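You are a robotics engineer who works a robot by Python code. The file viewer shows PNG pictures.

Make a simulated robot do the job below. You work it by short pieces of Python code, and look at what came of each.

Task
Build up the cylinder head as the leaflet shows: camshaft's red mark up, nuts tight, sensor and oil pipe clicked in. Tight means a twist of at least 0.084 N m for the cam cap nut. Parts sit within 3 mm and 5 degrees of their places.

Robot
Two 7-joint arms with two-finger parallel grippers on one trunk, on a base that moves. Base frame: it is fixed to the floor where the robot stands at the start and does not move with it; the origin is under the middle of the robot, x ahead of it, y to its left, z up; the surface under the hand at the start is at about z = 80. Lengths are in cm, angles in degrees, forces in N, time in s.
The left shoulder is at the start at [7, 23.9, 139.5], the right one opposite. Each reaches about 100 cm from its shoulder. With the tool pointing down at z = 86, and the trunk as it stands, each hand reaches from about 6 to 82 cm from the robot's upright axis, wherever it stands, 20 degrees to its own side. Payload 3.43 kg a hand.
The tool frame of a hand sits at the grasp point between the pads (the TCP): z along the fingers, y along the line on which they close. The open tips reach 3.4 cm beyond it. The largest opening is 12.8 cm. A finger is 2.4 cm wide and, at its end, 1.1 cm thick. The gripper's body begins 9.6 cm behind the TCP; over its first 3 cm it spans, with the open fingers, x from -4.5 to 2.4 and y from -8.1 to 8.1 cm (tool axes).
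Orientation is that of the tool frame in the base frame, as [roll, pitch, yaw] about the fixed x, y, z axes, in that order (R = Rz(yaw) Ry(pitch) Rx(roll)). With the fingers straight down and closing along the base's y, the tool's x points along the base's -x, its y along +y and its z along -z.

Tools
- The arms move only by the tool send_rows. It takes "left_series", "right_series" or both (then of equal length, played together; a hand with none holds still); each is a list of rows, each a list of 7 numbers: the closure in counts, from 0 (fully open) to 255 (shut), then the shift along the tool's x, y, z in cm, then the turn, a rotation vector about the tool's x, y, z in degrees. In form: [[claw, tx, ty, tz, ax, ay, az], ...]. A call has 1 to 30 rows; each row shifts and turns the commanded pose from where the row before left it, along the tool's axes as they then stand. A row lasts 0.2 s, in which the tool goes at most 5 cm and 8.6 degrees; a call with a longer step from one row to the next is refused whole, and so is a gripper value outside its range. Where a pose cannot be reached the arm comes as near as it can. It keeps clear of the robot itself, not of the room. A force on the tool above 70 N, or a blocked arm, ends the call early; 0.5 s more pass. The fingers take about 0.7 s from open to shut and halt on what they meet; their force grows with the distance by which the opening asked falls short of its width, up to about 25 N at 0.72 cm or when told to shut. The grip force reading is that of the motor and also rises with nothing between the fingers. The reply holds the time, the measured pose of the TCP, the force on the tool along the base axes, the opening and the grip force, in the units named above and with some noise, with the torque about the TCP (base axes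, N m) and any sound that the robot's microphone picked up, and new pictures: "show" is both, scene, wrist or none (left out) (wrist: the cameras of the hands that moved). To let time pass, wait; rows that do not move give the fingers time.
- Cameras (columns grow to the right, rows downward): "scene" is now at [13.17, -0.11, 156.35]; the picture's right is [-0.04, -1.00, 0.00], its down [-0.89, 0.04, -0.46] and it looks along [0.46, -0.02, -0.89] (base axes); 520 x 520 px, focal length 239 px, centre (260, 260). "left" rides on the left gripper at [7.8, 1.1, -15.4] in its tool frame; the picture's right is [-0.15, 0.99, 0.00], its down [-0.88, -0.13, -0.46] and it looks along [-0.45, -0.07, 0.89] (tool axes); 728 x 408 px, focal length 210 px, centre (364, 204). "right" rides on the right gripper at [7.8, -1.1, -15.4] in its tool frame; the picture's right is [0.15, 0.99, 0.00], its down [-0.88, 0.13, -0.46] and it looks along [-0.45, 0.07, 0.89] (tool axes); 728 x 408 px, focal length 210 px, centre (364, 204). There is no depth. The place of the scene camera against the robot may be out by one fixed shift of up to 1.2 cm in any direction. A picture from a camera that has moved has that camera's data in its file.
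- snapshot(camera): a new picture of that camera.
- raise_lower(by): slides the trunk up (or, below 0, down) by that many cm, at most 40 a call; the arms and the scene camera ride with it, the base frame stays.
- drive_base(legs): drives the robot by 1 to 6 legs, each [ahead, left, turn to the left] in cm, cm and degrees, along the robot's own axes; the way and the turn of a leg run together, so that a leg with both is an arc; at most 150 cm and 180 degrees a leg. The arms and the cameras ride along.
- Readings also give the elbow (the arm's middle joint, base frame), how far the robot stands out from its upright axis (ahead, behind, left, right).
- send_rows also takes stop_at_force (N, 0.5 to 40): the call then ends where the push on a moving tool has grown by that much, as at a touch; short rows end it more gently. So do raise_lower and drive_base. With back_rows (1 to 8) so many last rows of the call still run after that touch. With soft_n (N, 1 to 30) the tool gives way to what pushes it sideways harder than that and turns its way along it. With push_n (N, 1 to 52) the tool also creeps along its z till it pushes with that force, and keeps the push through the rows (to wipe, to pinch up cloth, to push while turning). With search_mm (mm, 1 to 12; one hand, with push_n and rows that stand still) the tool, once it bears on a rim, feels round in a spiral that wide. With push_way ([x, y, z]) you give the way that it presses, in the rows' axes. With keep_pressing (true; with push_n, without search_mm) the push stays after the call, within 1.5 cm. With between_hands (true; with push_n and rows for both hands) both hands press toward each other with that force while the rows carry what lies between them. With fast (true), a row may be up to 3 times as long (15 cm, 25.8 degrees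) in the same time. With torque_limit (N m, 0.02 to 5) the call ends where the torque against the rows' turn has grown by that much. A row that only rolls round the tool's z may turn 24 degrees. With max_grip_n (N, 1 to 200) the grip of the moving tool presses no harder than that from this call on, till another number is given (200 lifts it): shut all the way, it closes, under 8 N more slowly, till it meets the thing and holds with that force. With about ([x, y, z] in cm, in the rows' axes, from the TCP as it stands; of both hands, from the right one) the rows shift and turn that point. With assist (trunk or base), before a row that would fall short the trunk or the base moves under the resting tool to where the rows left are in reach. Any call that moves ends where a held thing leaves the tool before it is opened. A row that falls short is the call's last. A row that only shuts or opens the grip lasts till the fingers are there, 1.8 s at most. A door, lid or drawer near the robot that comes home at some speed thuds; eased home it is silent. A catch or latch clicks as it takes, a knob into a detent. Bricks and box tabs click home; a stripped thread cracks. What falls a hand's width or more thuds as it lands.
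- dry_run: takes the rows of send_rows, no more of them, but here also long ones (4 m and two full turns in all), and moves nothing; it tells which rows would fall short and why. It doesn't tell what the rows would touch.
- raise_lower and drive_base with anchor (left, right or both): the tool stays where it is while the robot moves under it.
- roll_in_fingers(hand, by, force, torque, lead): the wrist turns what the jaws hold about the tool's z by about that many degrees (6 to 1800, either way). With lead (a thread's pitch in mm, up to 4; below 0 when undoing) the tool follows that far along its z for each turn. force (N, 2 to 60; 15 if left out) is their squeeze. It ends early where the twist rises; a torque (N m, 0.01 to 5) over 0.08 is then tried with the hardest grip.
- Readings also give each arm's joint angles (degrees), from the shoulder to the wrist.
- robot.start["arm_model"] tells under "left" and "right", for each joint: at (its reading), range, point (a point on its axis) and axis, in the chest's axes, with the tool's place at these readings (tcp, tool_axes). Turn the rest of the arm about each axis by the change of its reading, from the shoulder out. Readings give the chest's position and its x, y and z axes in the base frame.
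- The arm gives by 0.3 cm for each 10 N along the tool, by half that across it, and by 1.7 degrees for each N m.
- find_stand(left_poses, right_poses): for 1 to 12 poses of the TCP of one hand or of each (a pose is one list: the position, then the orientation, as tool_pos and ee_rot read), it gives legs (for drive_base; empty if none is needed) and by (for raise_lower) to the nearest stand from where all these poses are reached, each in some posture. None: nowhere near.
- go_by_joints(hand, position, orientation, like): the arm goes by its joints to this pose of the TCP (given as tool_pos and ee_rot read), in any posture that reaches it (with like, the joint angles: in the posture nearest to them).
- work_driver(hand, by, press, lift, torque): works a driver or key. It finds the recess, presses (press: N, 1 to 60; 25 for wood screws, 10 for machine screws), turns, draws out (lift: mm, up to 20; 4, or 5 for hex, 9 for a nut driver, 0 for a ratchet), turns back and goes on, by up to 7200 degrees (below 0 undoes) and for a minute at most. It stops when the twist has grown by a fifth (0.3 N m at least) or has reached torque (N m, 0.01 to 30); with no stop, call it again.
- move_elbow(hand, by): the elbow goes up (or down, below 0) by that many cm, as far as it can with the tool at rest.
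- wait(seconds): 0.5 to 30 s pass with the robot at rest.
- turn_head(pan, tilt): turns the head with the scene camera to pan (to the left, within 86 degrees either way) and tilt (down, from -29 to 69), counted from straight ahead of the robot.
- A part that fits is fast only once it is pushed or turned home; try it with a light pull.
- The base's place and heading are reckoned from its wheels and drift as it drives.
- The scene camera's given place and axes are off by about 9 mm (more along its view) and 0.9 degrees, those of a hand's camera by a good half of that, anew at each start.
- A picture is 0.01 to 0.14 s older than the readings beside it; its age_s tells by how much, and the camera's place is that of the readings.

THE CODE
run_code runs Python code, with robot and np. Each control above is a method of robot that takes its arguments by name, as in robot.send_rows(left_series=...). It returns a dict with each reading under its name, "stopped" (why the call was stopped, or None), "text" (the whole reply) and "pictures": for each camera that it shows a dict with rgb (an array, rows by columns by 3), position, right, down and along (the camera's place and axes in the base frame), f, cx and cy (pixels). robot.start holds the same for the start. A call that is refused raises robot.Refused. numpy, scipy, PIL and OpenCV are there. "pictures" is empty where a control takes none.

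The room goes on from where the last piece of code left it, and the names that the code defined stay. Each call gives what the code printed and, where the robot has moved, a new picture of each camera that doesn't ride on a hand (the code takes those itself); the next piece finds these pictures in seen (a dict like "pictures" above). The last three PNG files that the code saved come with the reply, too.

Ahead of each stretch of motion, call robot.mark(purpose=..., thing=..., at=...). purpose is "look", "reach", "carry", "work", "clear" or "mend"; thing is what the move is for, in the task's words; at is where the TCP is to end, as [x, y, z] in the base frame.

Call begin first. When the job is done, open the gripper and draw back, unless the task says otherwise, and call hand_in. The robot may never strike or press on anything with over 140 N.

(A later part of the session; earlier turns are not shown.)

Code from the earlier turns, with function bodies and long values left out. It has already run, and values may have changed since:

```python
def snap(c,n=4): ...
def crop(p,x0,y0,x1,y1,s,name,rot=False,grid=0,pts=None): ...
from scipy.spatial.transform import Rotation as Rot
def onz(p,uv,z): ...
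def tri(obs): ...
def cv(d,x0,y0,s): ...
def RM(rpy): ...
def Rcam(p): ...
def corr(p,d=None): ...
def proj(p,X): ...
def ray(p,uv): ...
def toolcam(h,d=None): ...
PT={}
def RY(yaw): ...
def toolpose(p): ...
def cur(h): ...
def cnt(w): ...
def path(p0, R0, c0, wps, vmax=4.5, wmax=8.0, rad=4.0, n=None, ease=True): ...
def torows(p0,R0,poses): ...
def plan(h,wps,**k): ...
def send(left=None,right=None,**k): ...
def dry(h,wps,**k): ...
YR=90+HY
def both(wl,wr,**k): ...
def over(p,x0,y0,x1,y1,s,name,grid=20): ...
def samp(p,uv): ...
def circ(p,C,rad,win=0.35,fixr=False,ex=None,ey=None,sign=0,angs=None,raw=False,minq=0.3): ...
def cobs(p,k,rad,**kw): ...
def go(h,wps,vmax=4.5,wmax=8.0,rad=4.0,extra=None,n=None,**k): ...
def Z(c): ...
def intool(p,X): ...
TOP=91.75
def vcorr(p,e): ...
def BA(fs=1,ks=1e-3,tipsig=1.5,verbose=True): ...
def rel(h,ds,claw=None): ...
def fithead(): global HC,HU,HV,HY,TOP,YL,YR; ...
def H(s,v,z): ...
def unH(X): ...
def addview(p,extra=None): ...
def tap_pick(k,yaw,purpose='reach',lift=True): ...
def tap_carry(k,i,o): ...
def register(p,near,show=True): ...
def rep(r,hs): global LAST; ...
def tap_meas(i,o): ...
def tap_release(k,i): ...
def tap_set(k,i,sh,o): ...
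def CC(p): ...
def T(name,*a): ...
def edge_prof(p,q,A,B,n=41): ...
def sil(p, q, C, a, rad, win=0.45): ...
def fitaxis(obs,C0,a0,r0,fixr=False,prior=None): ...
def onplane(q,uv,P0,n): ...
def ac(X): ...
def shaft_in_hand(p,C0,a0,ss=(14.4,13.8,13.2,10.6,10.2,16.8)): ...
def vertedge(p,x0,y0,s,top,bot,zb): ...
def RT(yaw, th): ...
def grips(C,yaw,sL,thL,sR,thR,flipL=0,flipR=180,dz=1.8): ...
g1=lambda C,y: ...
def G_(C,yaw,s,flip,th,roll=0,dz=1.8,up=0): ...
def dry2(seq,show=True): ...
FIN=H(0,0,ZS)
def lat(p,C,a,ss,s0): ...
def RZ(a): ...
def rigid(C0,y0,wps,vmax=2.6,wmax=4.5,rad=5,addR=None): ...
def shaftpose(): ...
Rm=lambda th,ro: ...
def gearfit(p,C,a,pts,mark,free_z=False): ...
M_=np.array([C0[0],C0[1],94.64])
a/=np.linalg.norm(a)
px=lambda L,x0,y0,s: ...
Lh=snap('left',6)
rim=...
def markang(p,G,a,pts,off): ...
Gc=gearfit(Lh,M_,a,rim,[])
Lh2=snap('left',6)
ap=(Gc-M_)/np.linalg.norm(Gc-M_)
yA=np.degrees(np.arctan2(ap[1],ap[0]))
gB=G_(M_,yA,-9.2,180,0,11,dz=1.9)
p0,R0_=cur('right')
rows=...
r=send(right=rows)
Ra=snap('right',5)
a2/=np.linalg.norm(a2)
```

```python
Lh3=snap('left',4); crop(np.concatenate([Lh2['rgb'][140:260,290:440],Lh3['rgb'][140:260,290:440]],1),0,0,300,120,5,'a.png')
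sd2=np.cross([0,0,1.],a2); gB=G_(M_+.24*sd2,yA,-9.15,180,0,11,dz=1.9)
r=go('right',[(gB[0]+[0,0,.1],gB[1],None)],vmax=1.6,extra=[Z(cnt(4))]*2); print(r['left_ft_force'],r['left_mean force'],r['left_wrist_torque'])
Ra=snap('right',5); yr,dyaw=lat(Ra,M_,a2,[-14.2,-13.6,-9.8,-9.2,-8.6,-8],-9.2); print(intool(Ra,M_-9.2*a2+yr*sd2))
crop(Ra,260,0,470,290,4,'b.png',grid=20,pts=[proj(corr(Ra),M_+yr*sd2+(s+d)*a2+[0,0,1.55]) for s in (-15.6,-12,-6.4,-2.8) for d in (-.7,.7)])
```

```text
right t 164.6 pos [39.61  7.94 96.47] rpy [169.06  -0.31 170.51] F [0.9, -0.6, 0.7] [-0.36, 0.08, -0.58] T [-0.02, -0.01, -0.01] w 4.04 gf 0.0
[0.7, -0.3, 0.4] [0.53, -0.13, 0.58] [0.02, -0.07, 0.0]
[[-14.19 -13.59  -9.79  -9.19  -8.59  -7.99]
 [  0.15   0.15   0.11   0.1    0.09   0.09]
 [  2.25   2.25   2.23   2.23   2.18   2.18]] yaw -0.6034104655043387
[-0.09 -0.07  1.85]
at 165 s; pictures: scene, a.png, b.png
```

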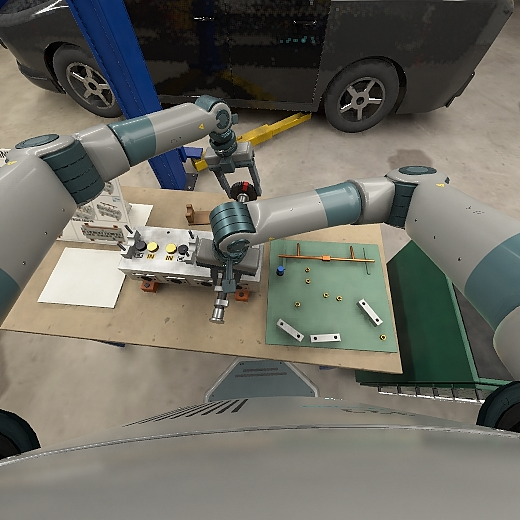

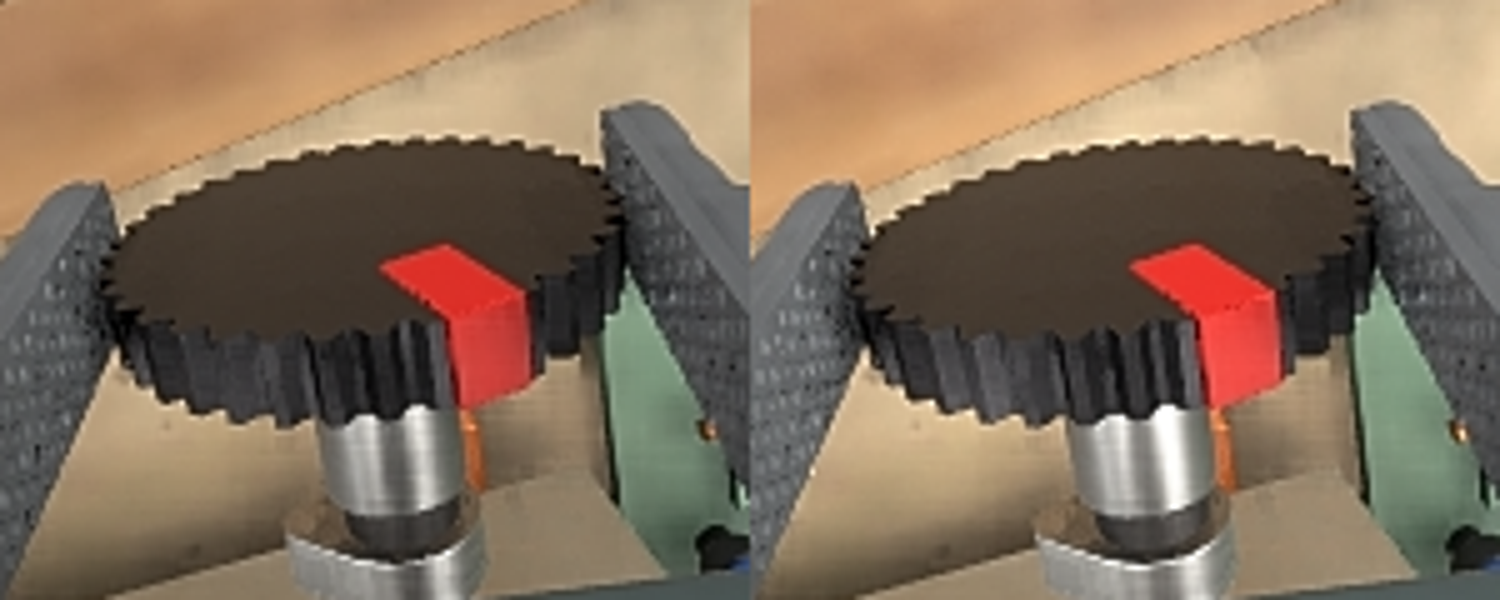

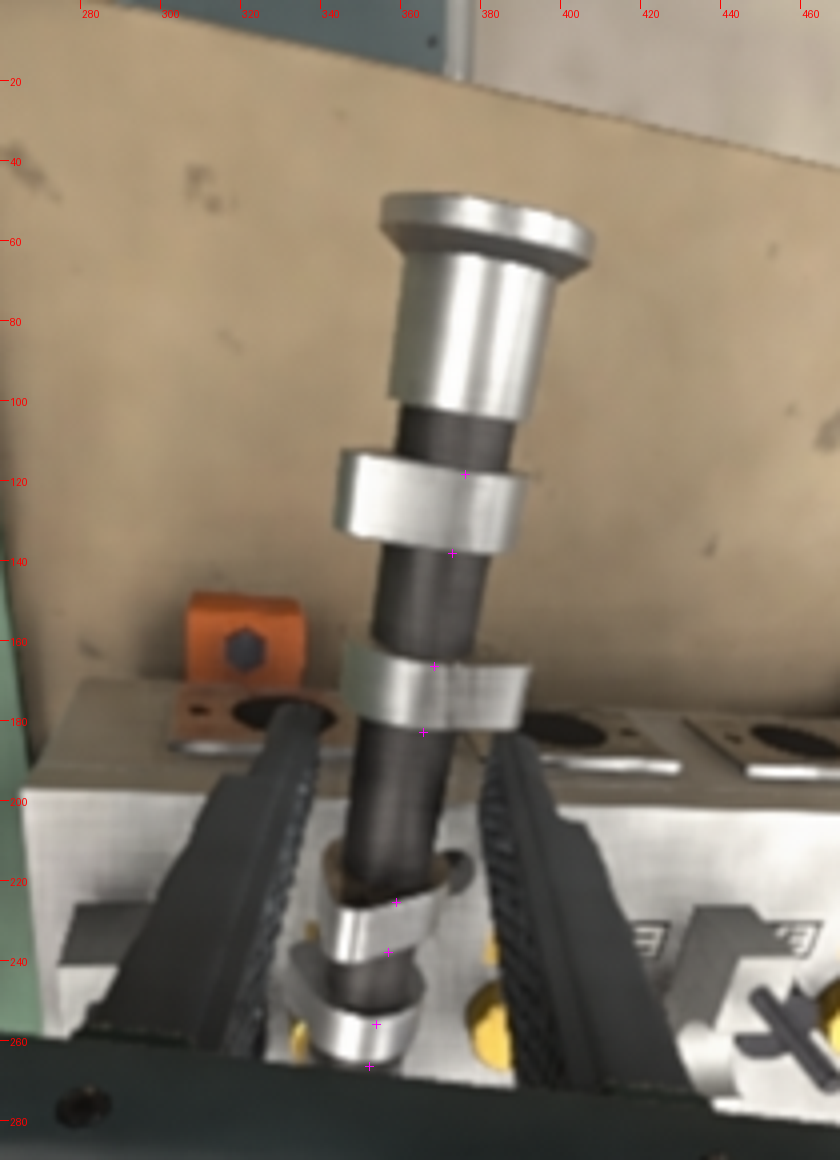

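```python
r=send(right=[[cnt(3.2),0,-.07,0,0,0,0],Z(255),Z(255)])
robot.mark(purpose='carry',thing='camshaft',at=list(H(22.3,-.7,96.5)))
GL=(22.25,1.88); GR=(-9.1,1.85)
C0,y0=shaftpose()
Ra=snap('right',4)
a3=np.array([np.cos(np.radians(y0)),np.sin(np.radians(y0)),0]); QR=lambda d:Rot.from_rotvec(a3*np.radians(d)).as_matrix()
rl,rr=rigid(C0,y0,[(C0+[0,0,1],y0),(C0+[0,0,4],QR(-4))],vmax=1.2)
r=send(rl+[Z(255)]*2,rr+[Z(255)]*2); C1,y1=shaftpose()
Lb_=snap('left',3);Rb_=snap('right',3)
crop(np.concatenate([Lh3['rgb'][:,300:430],Lb_['rgb'][:,300:430],Ra['rgb'][:,300:430],Rb_['rgb'][:,300:430]],1),0,0,520,290,3,'a.png')
```

```text
right t 165.9 pos [39.76  7.93 96.48] rpy [169.02   0.07 170.08] F [-0.9, 0.2, -1.5] [-1.08, -0.44, 0.5] T [0.0, 0.05, -0.13] w 2.28 gf 25.3
shaft [48.81  6.73 94.6 ] yaw -9.78 slope -0.41 span 31.38
left t 167.4 pos [ 70.7    3.34 100.54] rpy [163.29  -0.37  -9.47] F [5.3, 0.0, -9.9] [3.99, -0.35, -8.98] T [-0.04, -0.15, -0.11] w 8.83 gf 25.6
right t 167.4 pos [ 39.59   8.17 100.23] rpy [173.23  -0.26 170.07] F [-4.5, 0.5, -11.4] [-3.95, 0.21, -10.59] T [0.06, -0.02, -0.12] w 2.28 gf 24.8
shaft [48.65  6.76 98.5 ] yaw -10.21 slope 0.63 span 31.50
at 167 s; pictures: scene, a.png
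```

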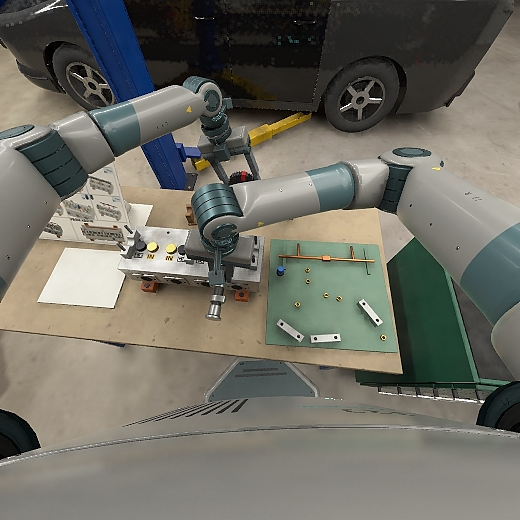

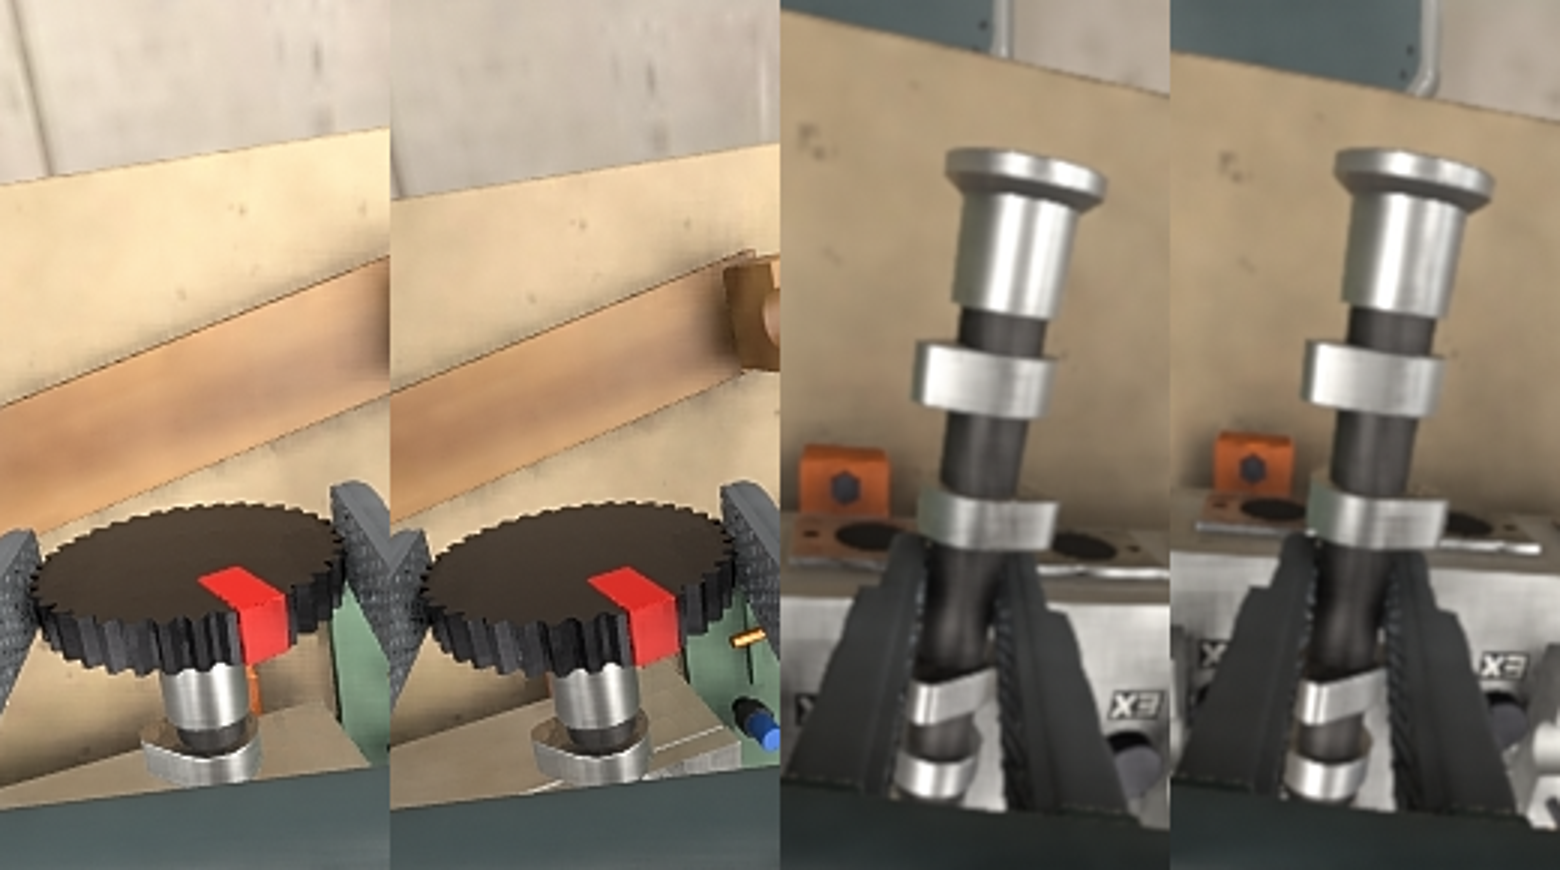

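```python
rollL=lambda:(Rot.from_matrix(cur('left')[1]).as_euler('xyz',degrees=True)[0]%360)-180
dr=-24.1-rollL(); print(dr)
a3=np.array([np.cos(np.radians(y1)),np.sin(np.radians(y1)),0])
Q=lambda y,f=1:RZ(y-y1)@Rot.from_rotvec(a3*np.radians(dr*f)).as_matrix()
rl,rr=rigid(C1,y1,[(C1+[0,1,5.5],Q(y1+5,.5)),((50,15,104),Q(40)),(FIN+[0,0,9],Q(YR-4)),(FIN+[0,0,6],Q(YR))],vmax=2.6,wmax=4.8,rad=3)
print(len(rl),robot.dry_run(left_series=rl,right_series=rr)['text'])
r=send(rl+[Z(255)]*2,rr+[Z(255)]*2); C1,y1=shaftpose(); print(unH(C1),y1-YR)
Lb_=snap('left',4);Rb_=snap('right',4)
crop(Lb_,220,60,520,290,4,'a.png',grid=20); crop(Rb_,220,0,520,290,4,'b.png',grid=20,pts=[proj(corr(Rb_),H(s,v,94.84)) for s in (-19.4,-17.4) for v in (-4.2,-1.4,1.4,4.2)]+[proj(corr(Rb_),H(-18.4,v,98.56)) for v in (-2.9,2.9)])
```

```text
-7.38923141274973
22 every row is in reach
left t 172.5 pos [ 52.76  40.71 102.73] rpy [156.42  -0.35  82.79] F [0.0, 3.6, -9.3] [0.12, 3.11, -9.67] T [0.08, -0.02, 0.09] w 8.83 gf 24.9
right t 172.5 pos [ 49.21   9.45 102.73] rpy [-179.69   -0.51  -97.87] F [-0.9, -3.4, -10.6] [-0.02, -3.29, -11.66] T [0.08, 0.12, 0.01] w 2.28 gf 25.1
shaft [ 50.47  18.52 100.91] yaw 82.17 slope 0.24 span 31.49
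[  0.07  -0.07 100.91] 0.7567658270119892
at 173 s; pictures: scene, a.png, b.png
```

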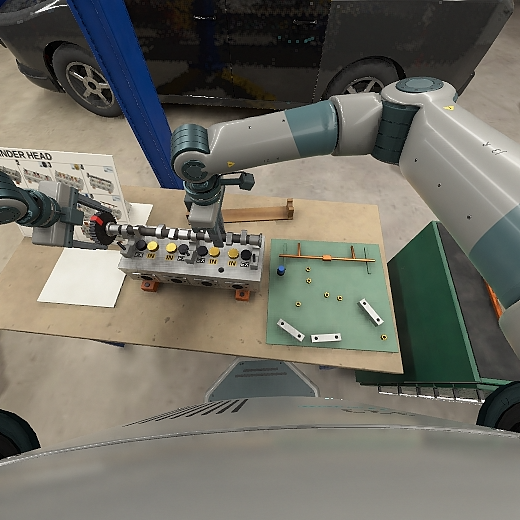

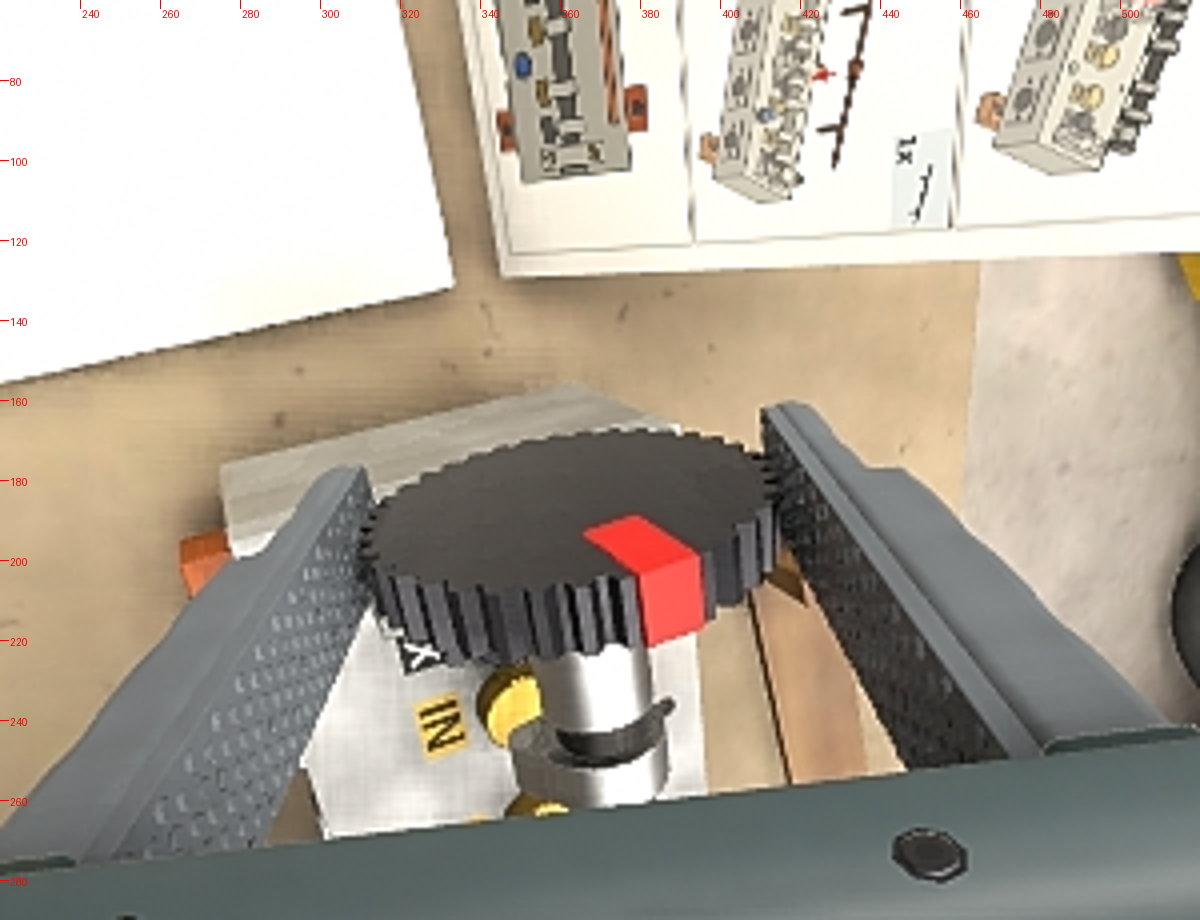

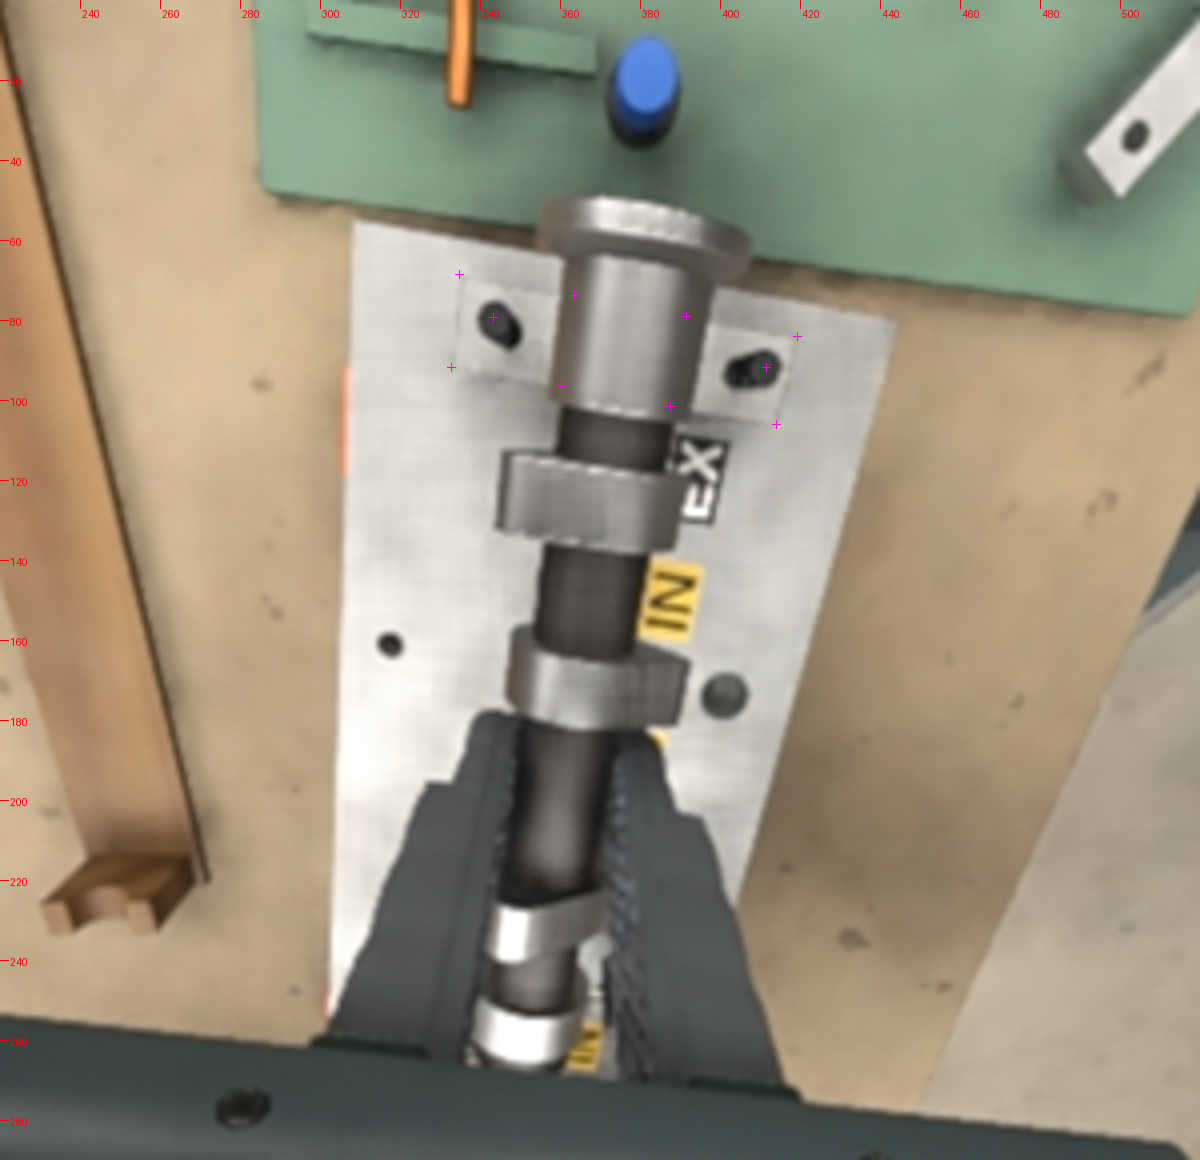

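```python
rl,rr=rigid(C1,y1,[(FIN+[0,0,1.9],YR)],vmax=1.5)
r=send(rl+[Z(255)]*2,rr+[Z(255)]*2); C1,y1=shaftpose(); print(unH(C1),y1-YR)
Lb_=snap('left',4);Rb_=snap('right',6)
crop(Lb_,220,120,480,290,5,'a.png',grid=20); crop(Rb_,300,30,450,200,8,'b.png',grid=10,pts=[proj(corr(Rb_),H(s,v,94.84)) for s in (-19.4,-17.4) for v in (-4.2,-1.4,1.4,4.2)]+[proj(corr(Rb_),H(-18.4,v,98.56)) for v in (-2.9,2.9)])
```

```text
left t 173.8 pos [53.14 40.54 98.5 ] rpy [156.45  -0.2   82.01] F [0.6, 4.4, -10.0] [0.33, 4.66, -10.14] T [0.26, -0.06, -0.1] w 8.83 gf 24.9
right t 173.8 pos [49.19  9.47 98.66] rpy [-179.37   -0.72  -98.5 ] F [-0.4, -5.4, -11.1] [0.13, -4.63, -11.32] T [-0.11, 0.14, -0.07] w 2.28 gf 25.0
shaft [50.57 18.44 96.8 ] yaw 81.43 slope -0.07 span 31.35
[ 0.01  0.04 96.8 ] 0.023698391672880348
at 174 s; pictures: scene, a.png, b.png
```

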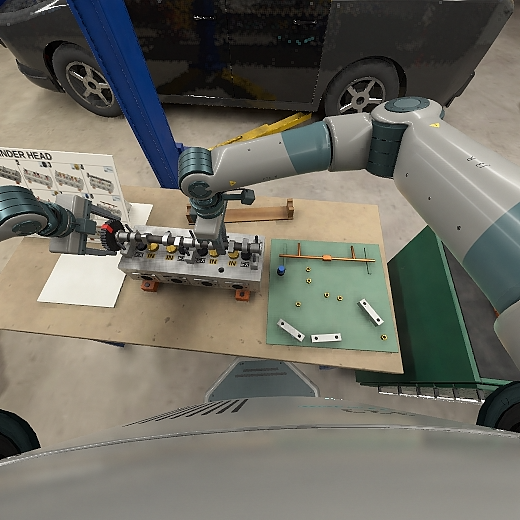

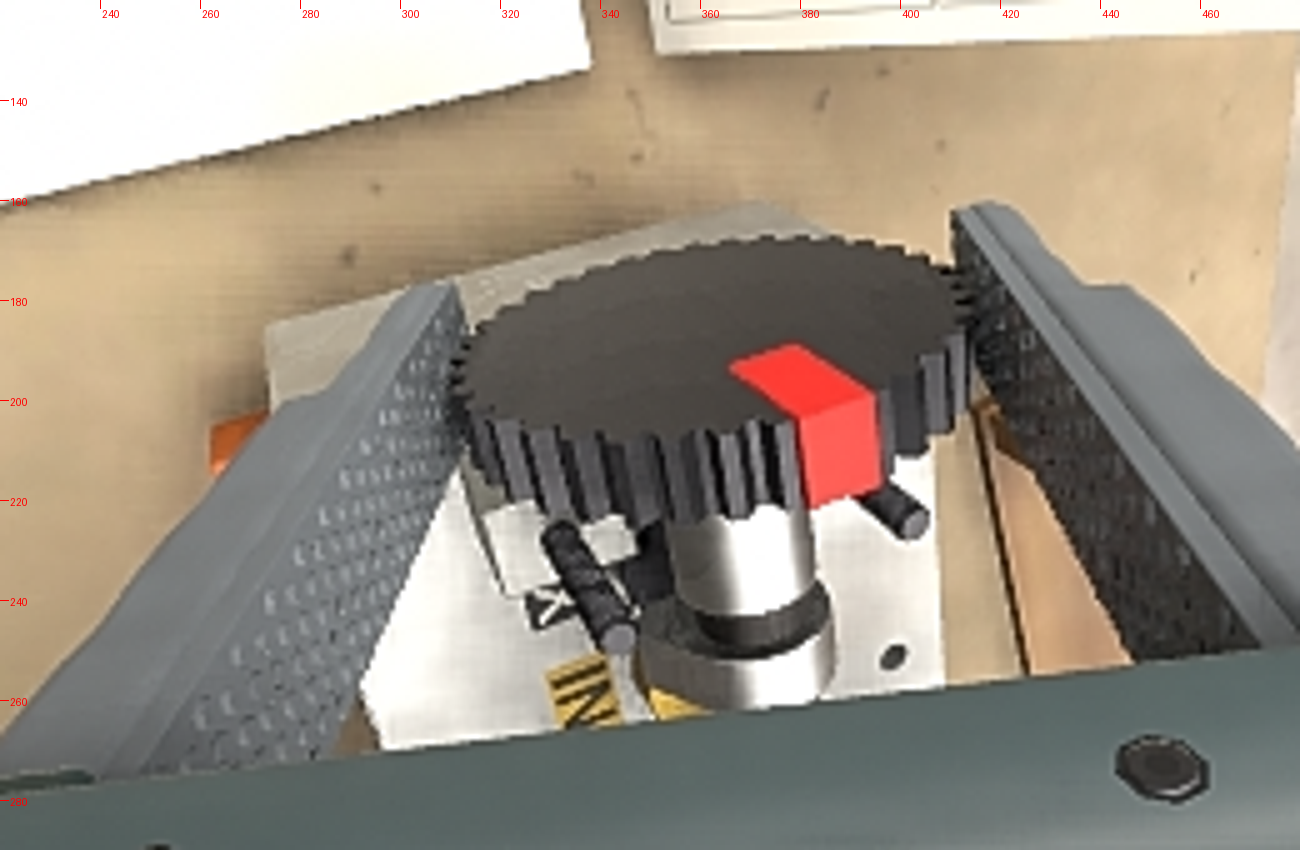

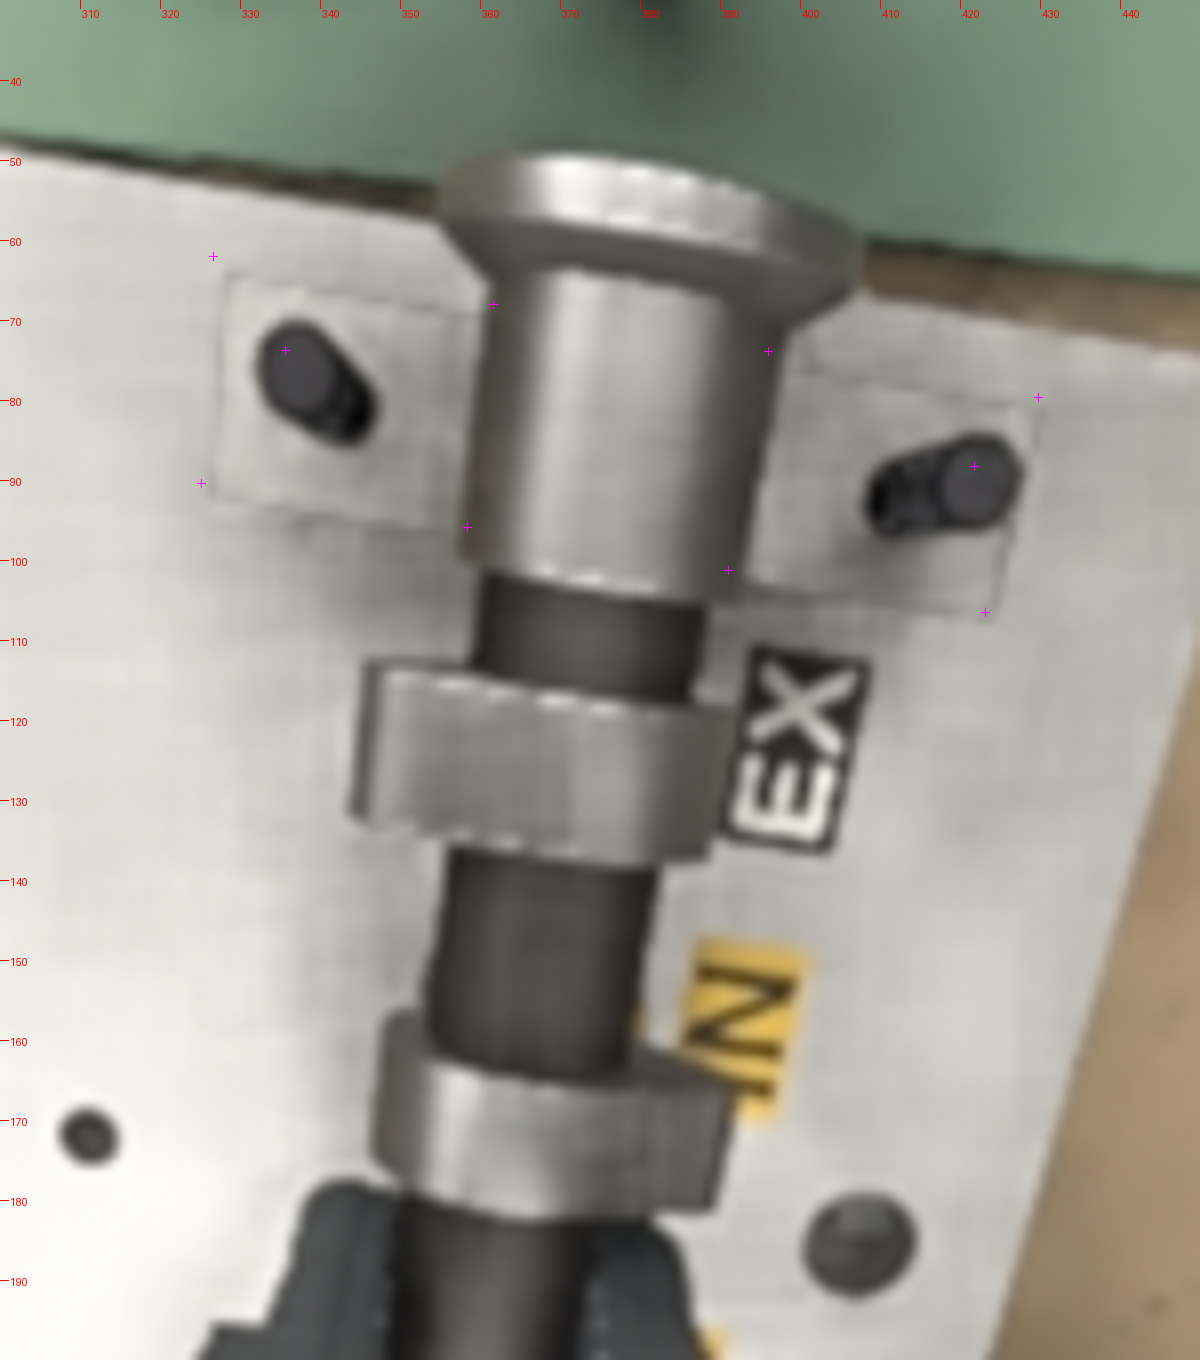

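```python
q=corr(Rb_); U=lambda uv,z:unH(onz(q,(300+uv[0]/8,30+uv[1]/8),z))
tw=np.array([U(uv,94.84) for uv in [(226,272),(212,494),(1040,408),(997,621)]]); print(tw, tw.mean(0))
print('studs',U((296,365),98.56),U((981,482),98.56))
print('journal inner edge',U((598,587),96.8+1.4),'outer',U((625,273),96.8+1.4),'sides',U((458,560),96.8),U((742,603),96.8),'lobe',U((575,692),96.8+1.55),U((560,852),96.8+1.55))
q=corr(Lb_); print('L studs',[unH(onz(q,(220+u/5,120+v/5),98.56)) for u,v in [(620,637),(914,524)]],unH(onz(q,(220+893/5,120+657/5),TOP)))
t,R=toolpose(Lb_); Gw=t+R@np.array([.29,0,1.88]); print('gear',unH(Gw))
markang(Lb_,Gw,HU,px([(729,366),(797,345),(801,420),(875,393)],220,120,5),.1)
```

```text
[[-19.29   4.07  94.84]
 [-17.32   4.08  94.84]
 [-19.31  -4.24  94.84]
 [-17.34  -4.34  94.84]] [-18.31  -0.11  94.84]
studs [-18.31   2.81  98.56] [-18.3   -2.98  98.56]
journal inner edge [-17.05   0.06  98.2 ] outer [-19.37   0.23  98.2 ] sides [-17.08   1.37  96.8 ] [-17.11  -1.38  96.8 ] lobe [-16.18   0.13  98.35] [-14.79   0.05  98.35]
L studs [array([18.28, -3.02, 98.56]), array([18.28,  2.73, 98.56])] [ 9.1   5.71 92.04]
gear [22.55  0.03 96.77]
[ 0.59  2.23 -0.57  2.23  0.55  4.47 -0.63  4.42]
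angle of outer end -0.5 inner 0.3 stripe -1.3
at 174 s; pictures: none, as the robot has not moved
```

```python
d=-0.14*HV-0.05*HU
ds=[d+[0,0,-.3],(0,0,-.45),(0,0,-.45),(0,0,-.4),(0,0,-.3),(0,0,-.2),(0,0,-.1)]
r=send(rel('left',ds)+[Z(255)]*3,rel('right',ds)+[Z(255)]*3); C1,y1=shaftpose(); print(unH(C1),y1-YR)
Lb_=snap('left',4);Rb_=snap('right',6)
crop(Lb_,220,120,480,290,5,'a.png',grid=20); crop(Rb_,300,30,450,200,6,'b.png',grid=10)
```

```text
left t 175.9 pos [53.01 40.53 97.  ] rpy [156.41  -0.3   82.08] F [-4.4, 2.5, 1.7] [-4.6, 2.84, 0.53] T [0.07, -0.02, -0.03] w 8.83 gf 25.2
right t 175.9 pos [49.09  9.52 96.8 ] rpy [-179.3    -0.26  -98.63] F [1.1, -1.9, -0.5] [0.74, -2.32, -2.25] T [0.16, 0.01, 0.32] w 2.28 gf 25.3
shaft [50.46 18.47 95.05] yaw 81.45 slope 0.59 span 31.28
[ 0.02 -0.08 95.05] 0.045233350173262465
at 176 s; pictures: scene, a.png, b.png
```

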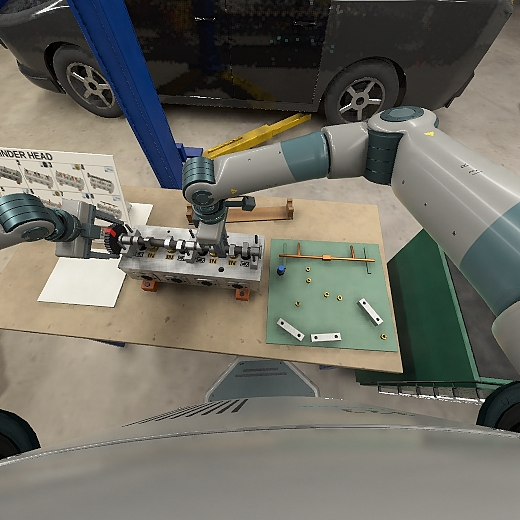

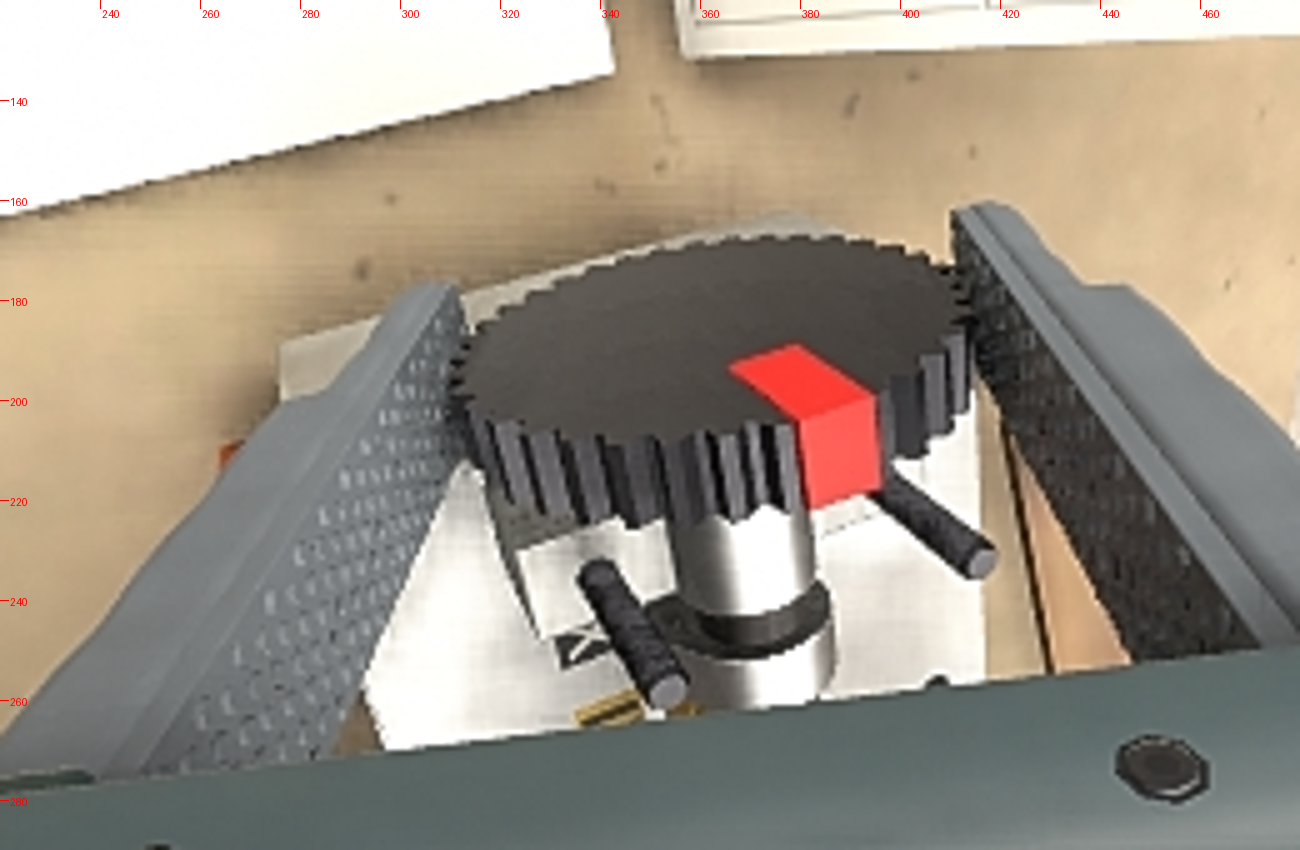

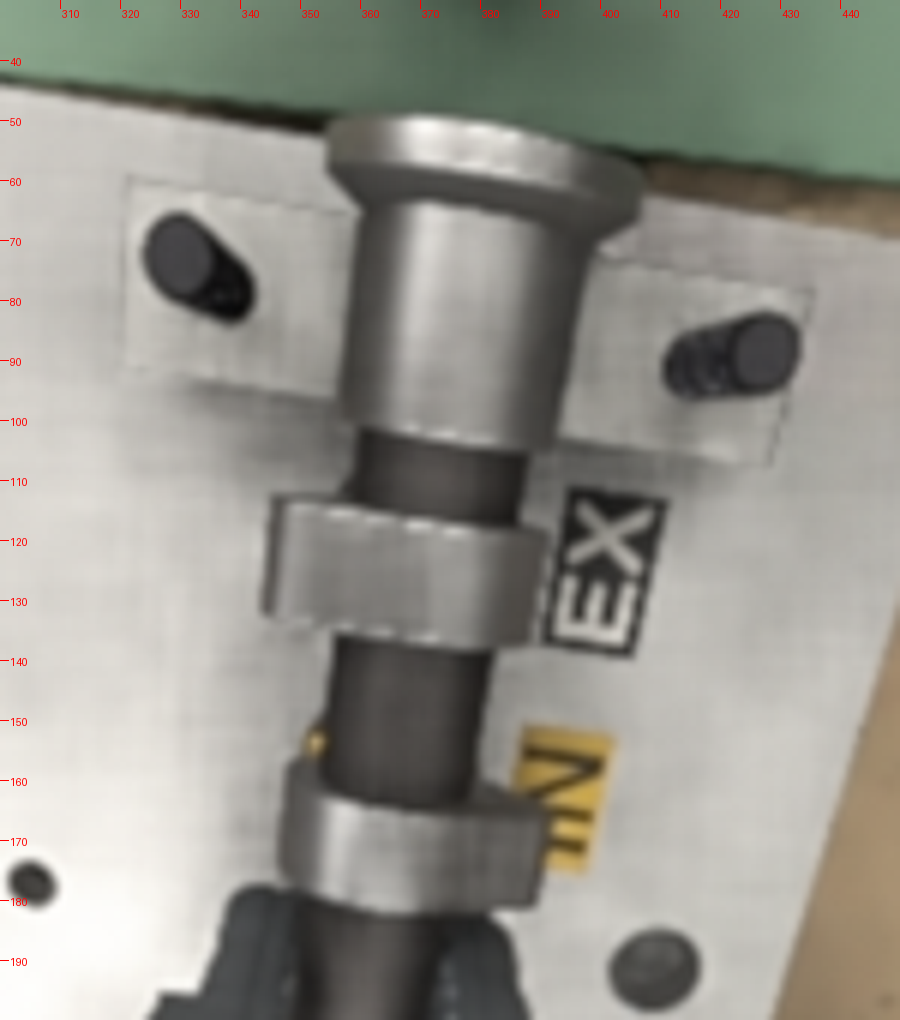

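```python
r=send(rel('left',[-.08*HV+[0,0,-.1],-.06*HV+[0,0,-.12]])+[Z(255)]*3,rel('right',[(0,0,-.05),(0,0,-.05)])+[Z(255)]*3); C1,y1=shaftpose(); print(unH(C1),y1-YR)
Lb_=snap('left',6); t,R=toolpose(Lb_); Gw=t+R@np.array([.29,0,1.88]); print('gear',unH(Gw))
crop(Lb_,300,180,440,280,9,'a.png',grid=10,pts=[proj(corr(Lb_),H(s,v,94.84)) for s in (19.4,17.4) for v in (-4.2,-1.4,1.4,4.2)]+[proj(corr(Lb_),H(18.4,v,98.56)) for v in (-2.9,2.9)])
Sx=snap('scene',8); crop(Sx,95,215,275,275,8,'b.png',grid=10)
```

```text
left t 177.0 pos [52.89 40.54 96.84] rpy [156.13  -0.29  82.07] F [-0.5, 2.8, 6.5] [-1.01, 3.09, 6.82] T [0.14, 0.22, -0.04] w 8.83 gf 24.7
right t 177.0 pos [49.1   9.52 96.79] rpy [-179.13   -0.22  -98.61] F [-0.3, -0.2, -0.6] [0.66, -0.47, -0.82] T [-0.09, -0.22, 0.25] w 2.28 gf 24.9
shaft [50.44 18.47 94.99] yaw 81.69 slope 0.34 span 31.26
[ 0.01 -0.1  94.99] 0.28541358032707365
gear [22.51 -0.21 95.12]
at 177 s; pictures: scene, a.png, b.png
```

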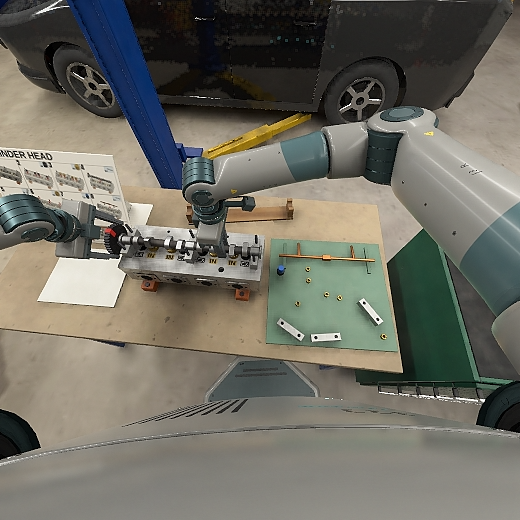

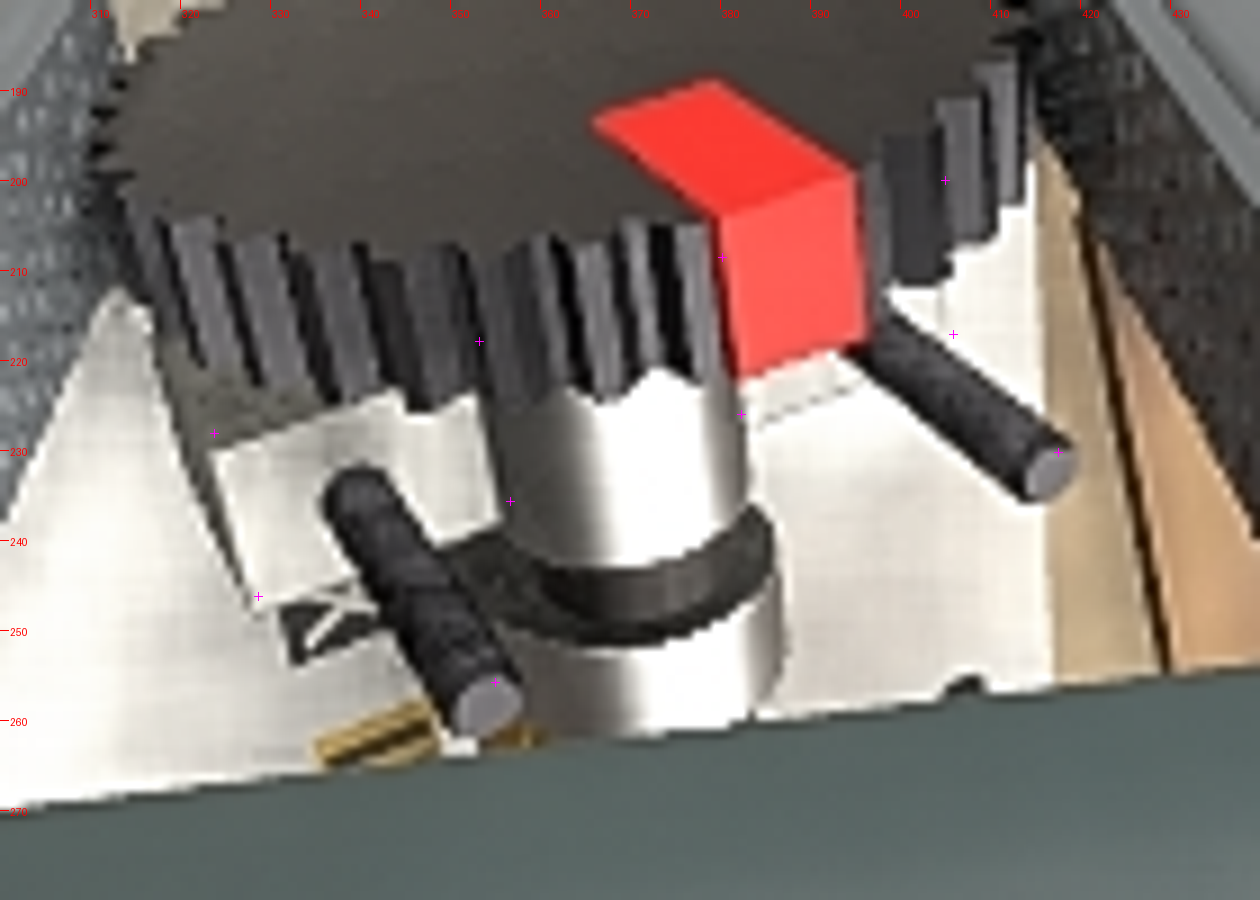

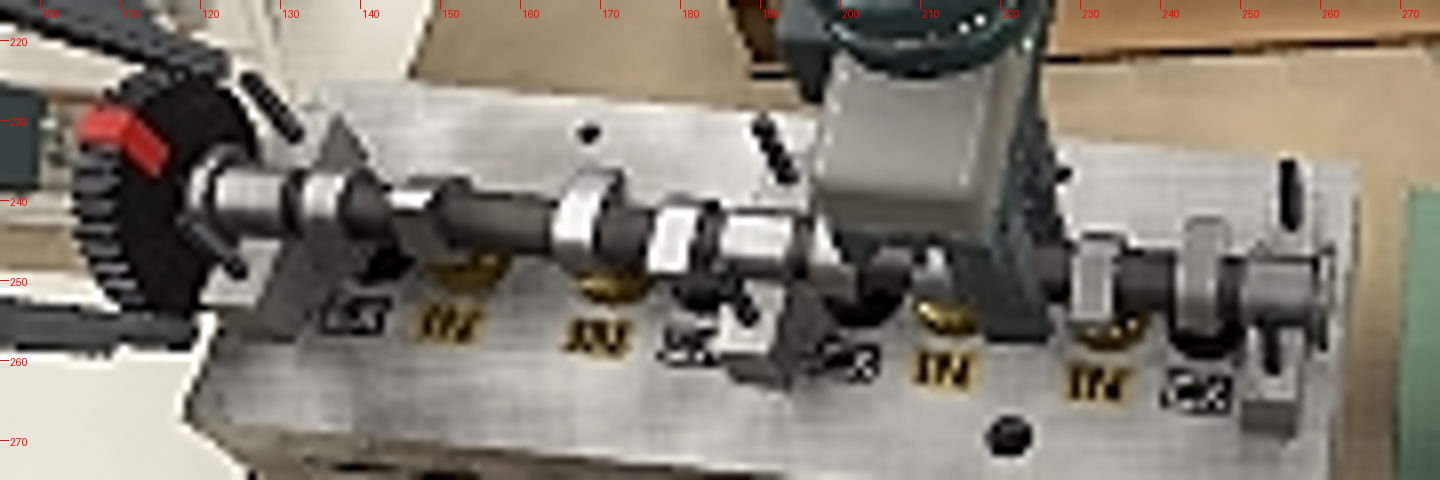

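```python
q=corr(Lb_); U=lambda uv,z:unH(onz(q,(300+uv[0]/9,180+uv[1]/9),z))
print(U((213,452),94.84),U((257,612),94.84),U((500,520),94.84),'journal edge',U((690,557),94.84+1.4),U((640,566),94.84+1.33),'stud',U((490,705),98.56))
robot.mark(purpose='clear',thing='camshaft',at=list(cur('left')[0]+[0,0,8]))
r=send(rel('left',[(0,0,.1)])+[Z(cnt(10.4))]*2,[Z(255)]+[Z(cnt(4.2))]*2)
Lb_=snap('left',6); crop(Lb_,280,130,450,280,8,'a.png',grid=10)
print({k:PT[k] for k in ['C1a','C1b','C2a','C2b','C3a','C3b','N1','N6','gNL','SE']})
```

```text
[19.21 -4.26 94.84] [17.23 -4.25 94.84] [17.23 -1.55 94.84] journal edge [16.96 -0.02 96.24] [17.04 -0.55 96.17] stud [18.19 -2.99 98.56]
left t 178.6 pos [52.96 40.42 96.1 ] rpy [156.17  -0.11  82.09] F [-0.4, 0.4, 0.1] [-0.29, -0.08, -0.18] T [0.02, -0.01, 0.03] w 10.4 gf 0.1
right t 178.6 pos [49.19  9.44 96.37] rpy [-179.27   -0.34  -98.58] F [1.3, 0.0, -0.8] [0.11, 0.14, 0.11] T [-0.03, 0.04, -0.01] w 4.17 gf 0.0
{'C1a': array([30.17, -6.75, 82.96]), 'C1b': array([ 26.48, -11.2 ,  82.96]), 'C2a': array([ 25.65, -15.94,  82.96]), 'C2b': array([ 25.67, -21.74,  82.96]), 'C3a': array([ 35.02, -32.08,  82.96]), 'C3b': array([ 29.96, -34.87,  82.96]), 'N1': array([ 47.72, -16.92,  81.82]), 'N6': array([ 25.22, -35.88,  81.81]), 'gNL': array([25.21, -1.68, 80.74]), 'SE': array([46.9 , -7.67, 85.34])}
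at 179 s; pictures: scene, a.png
```

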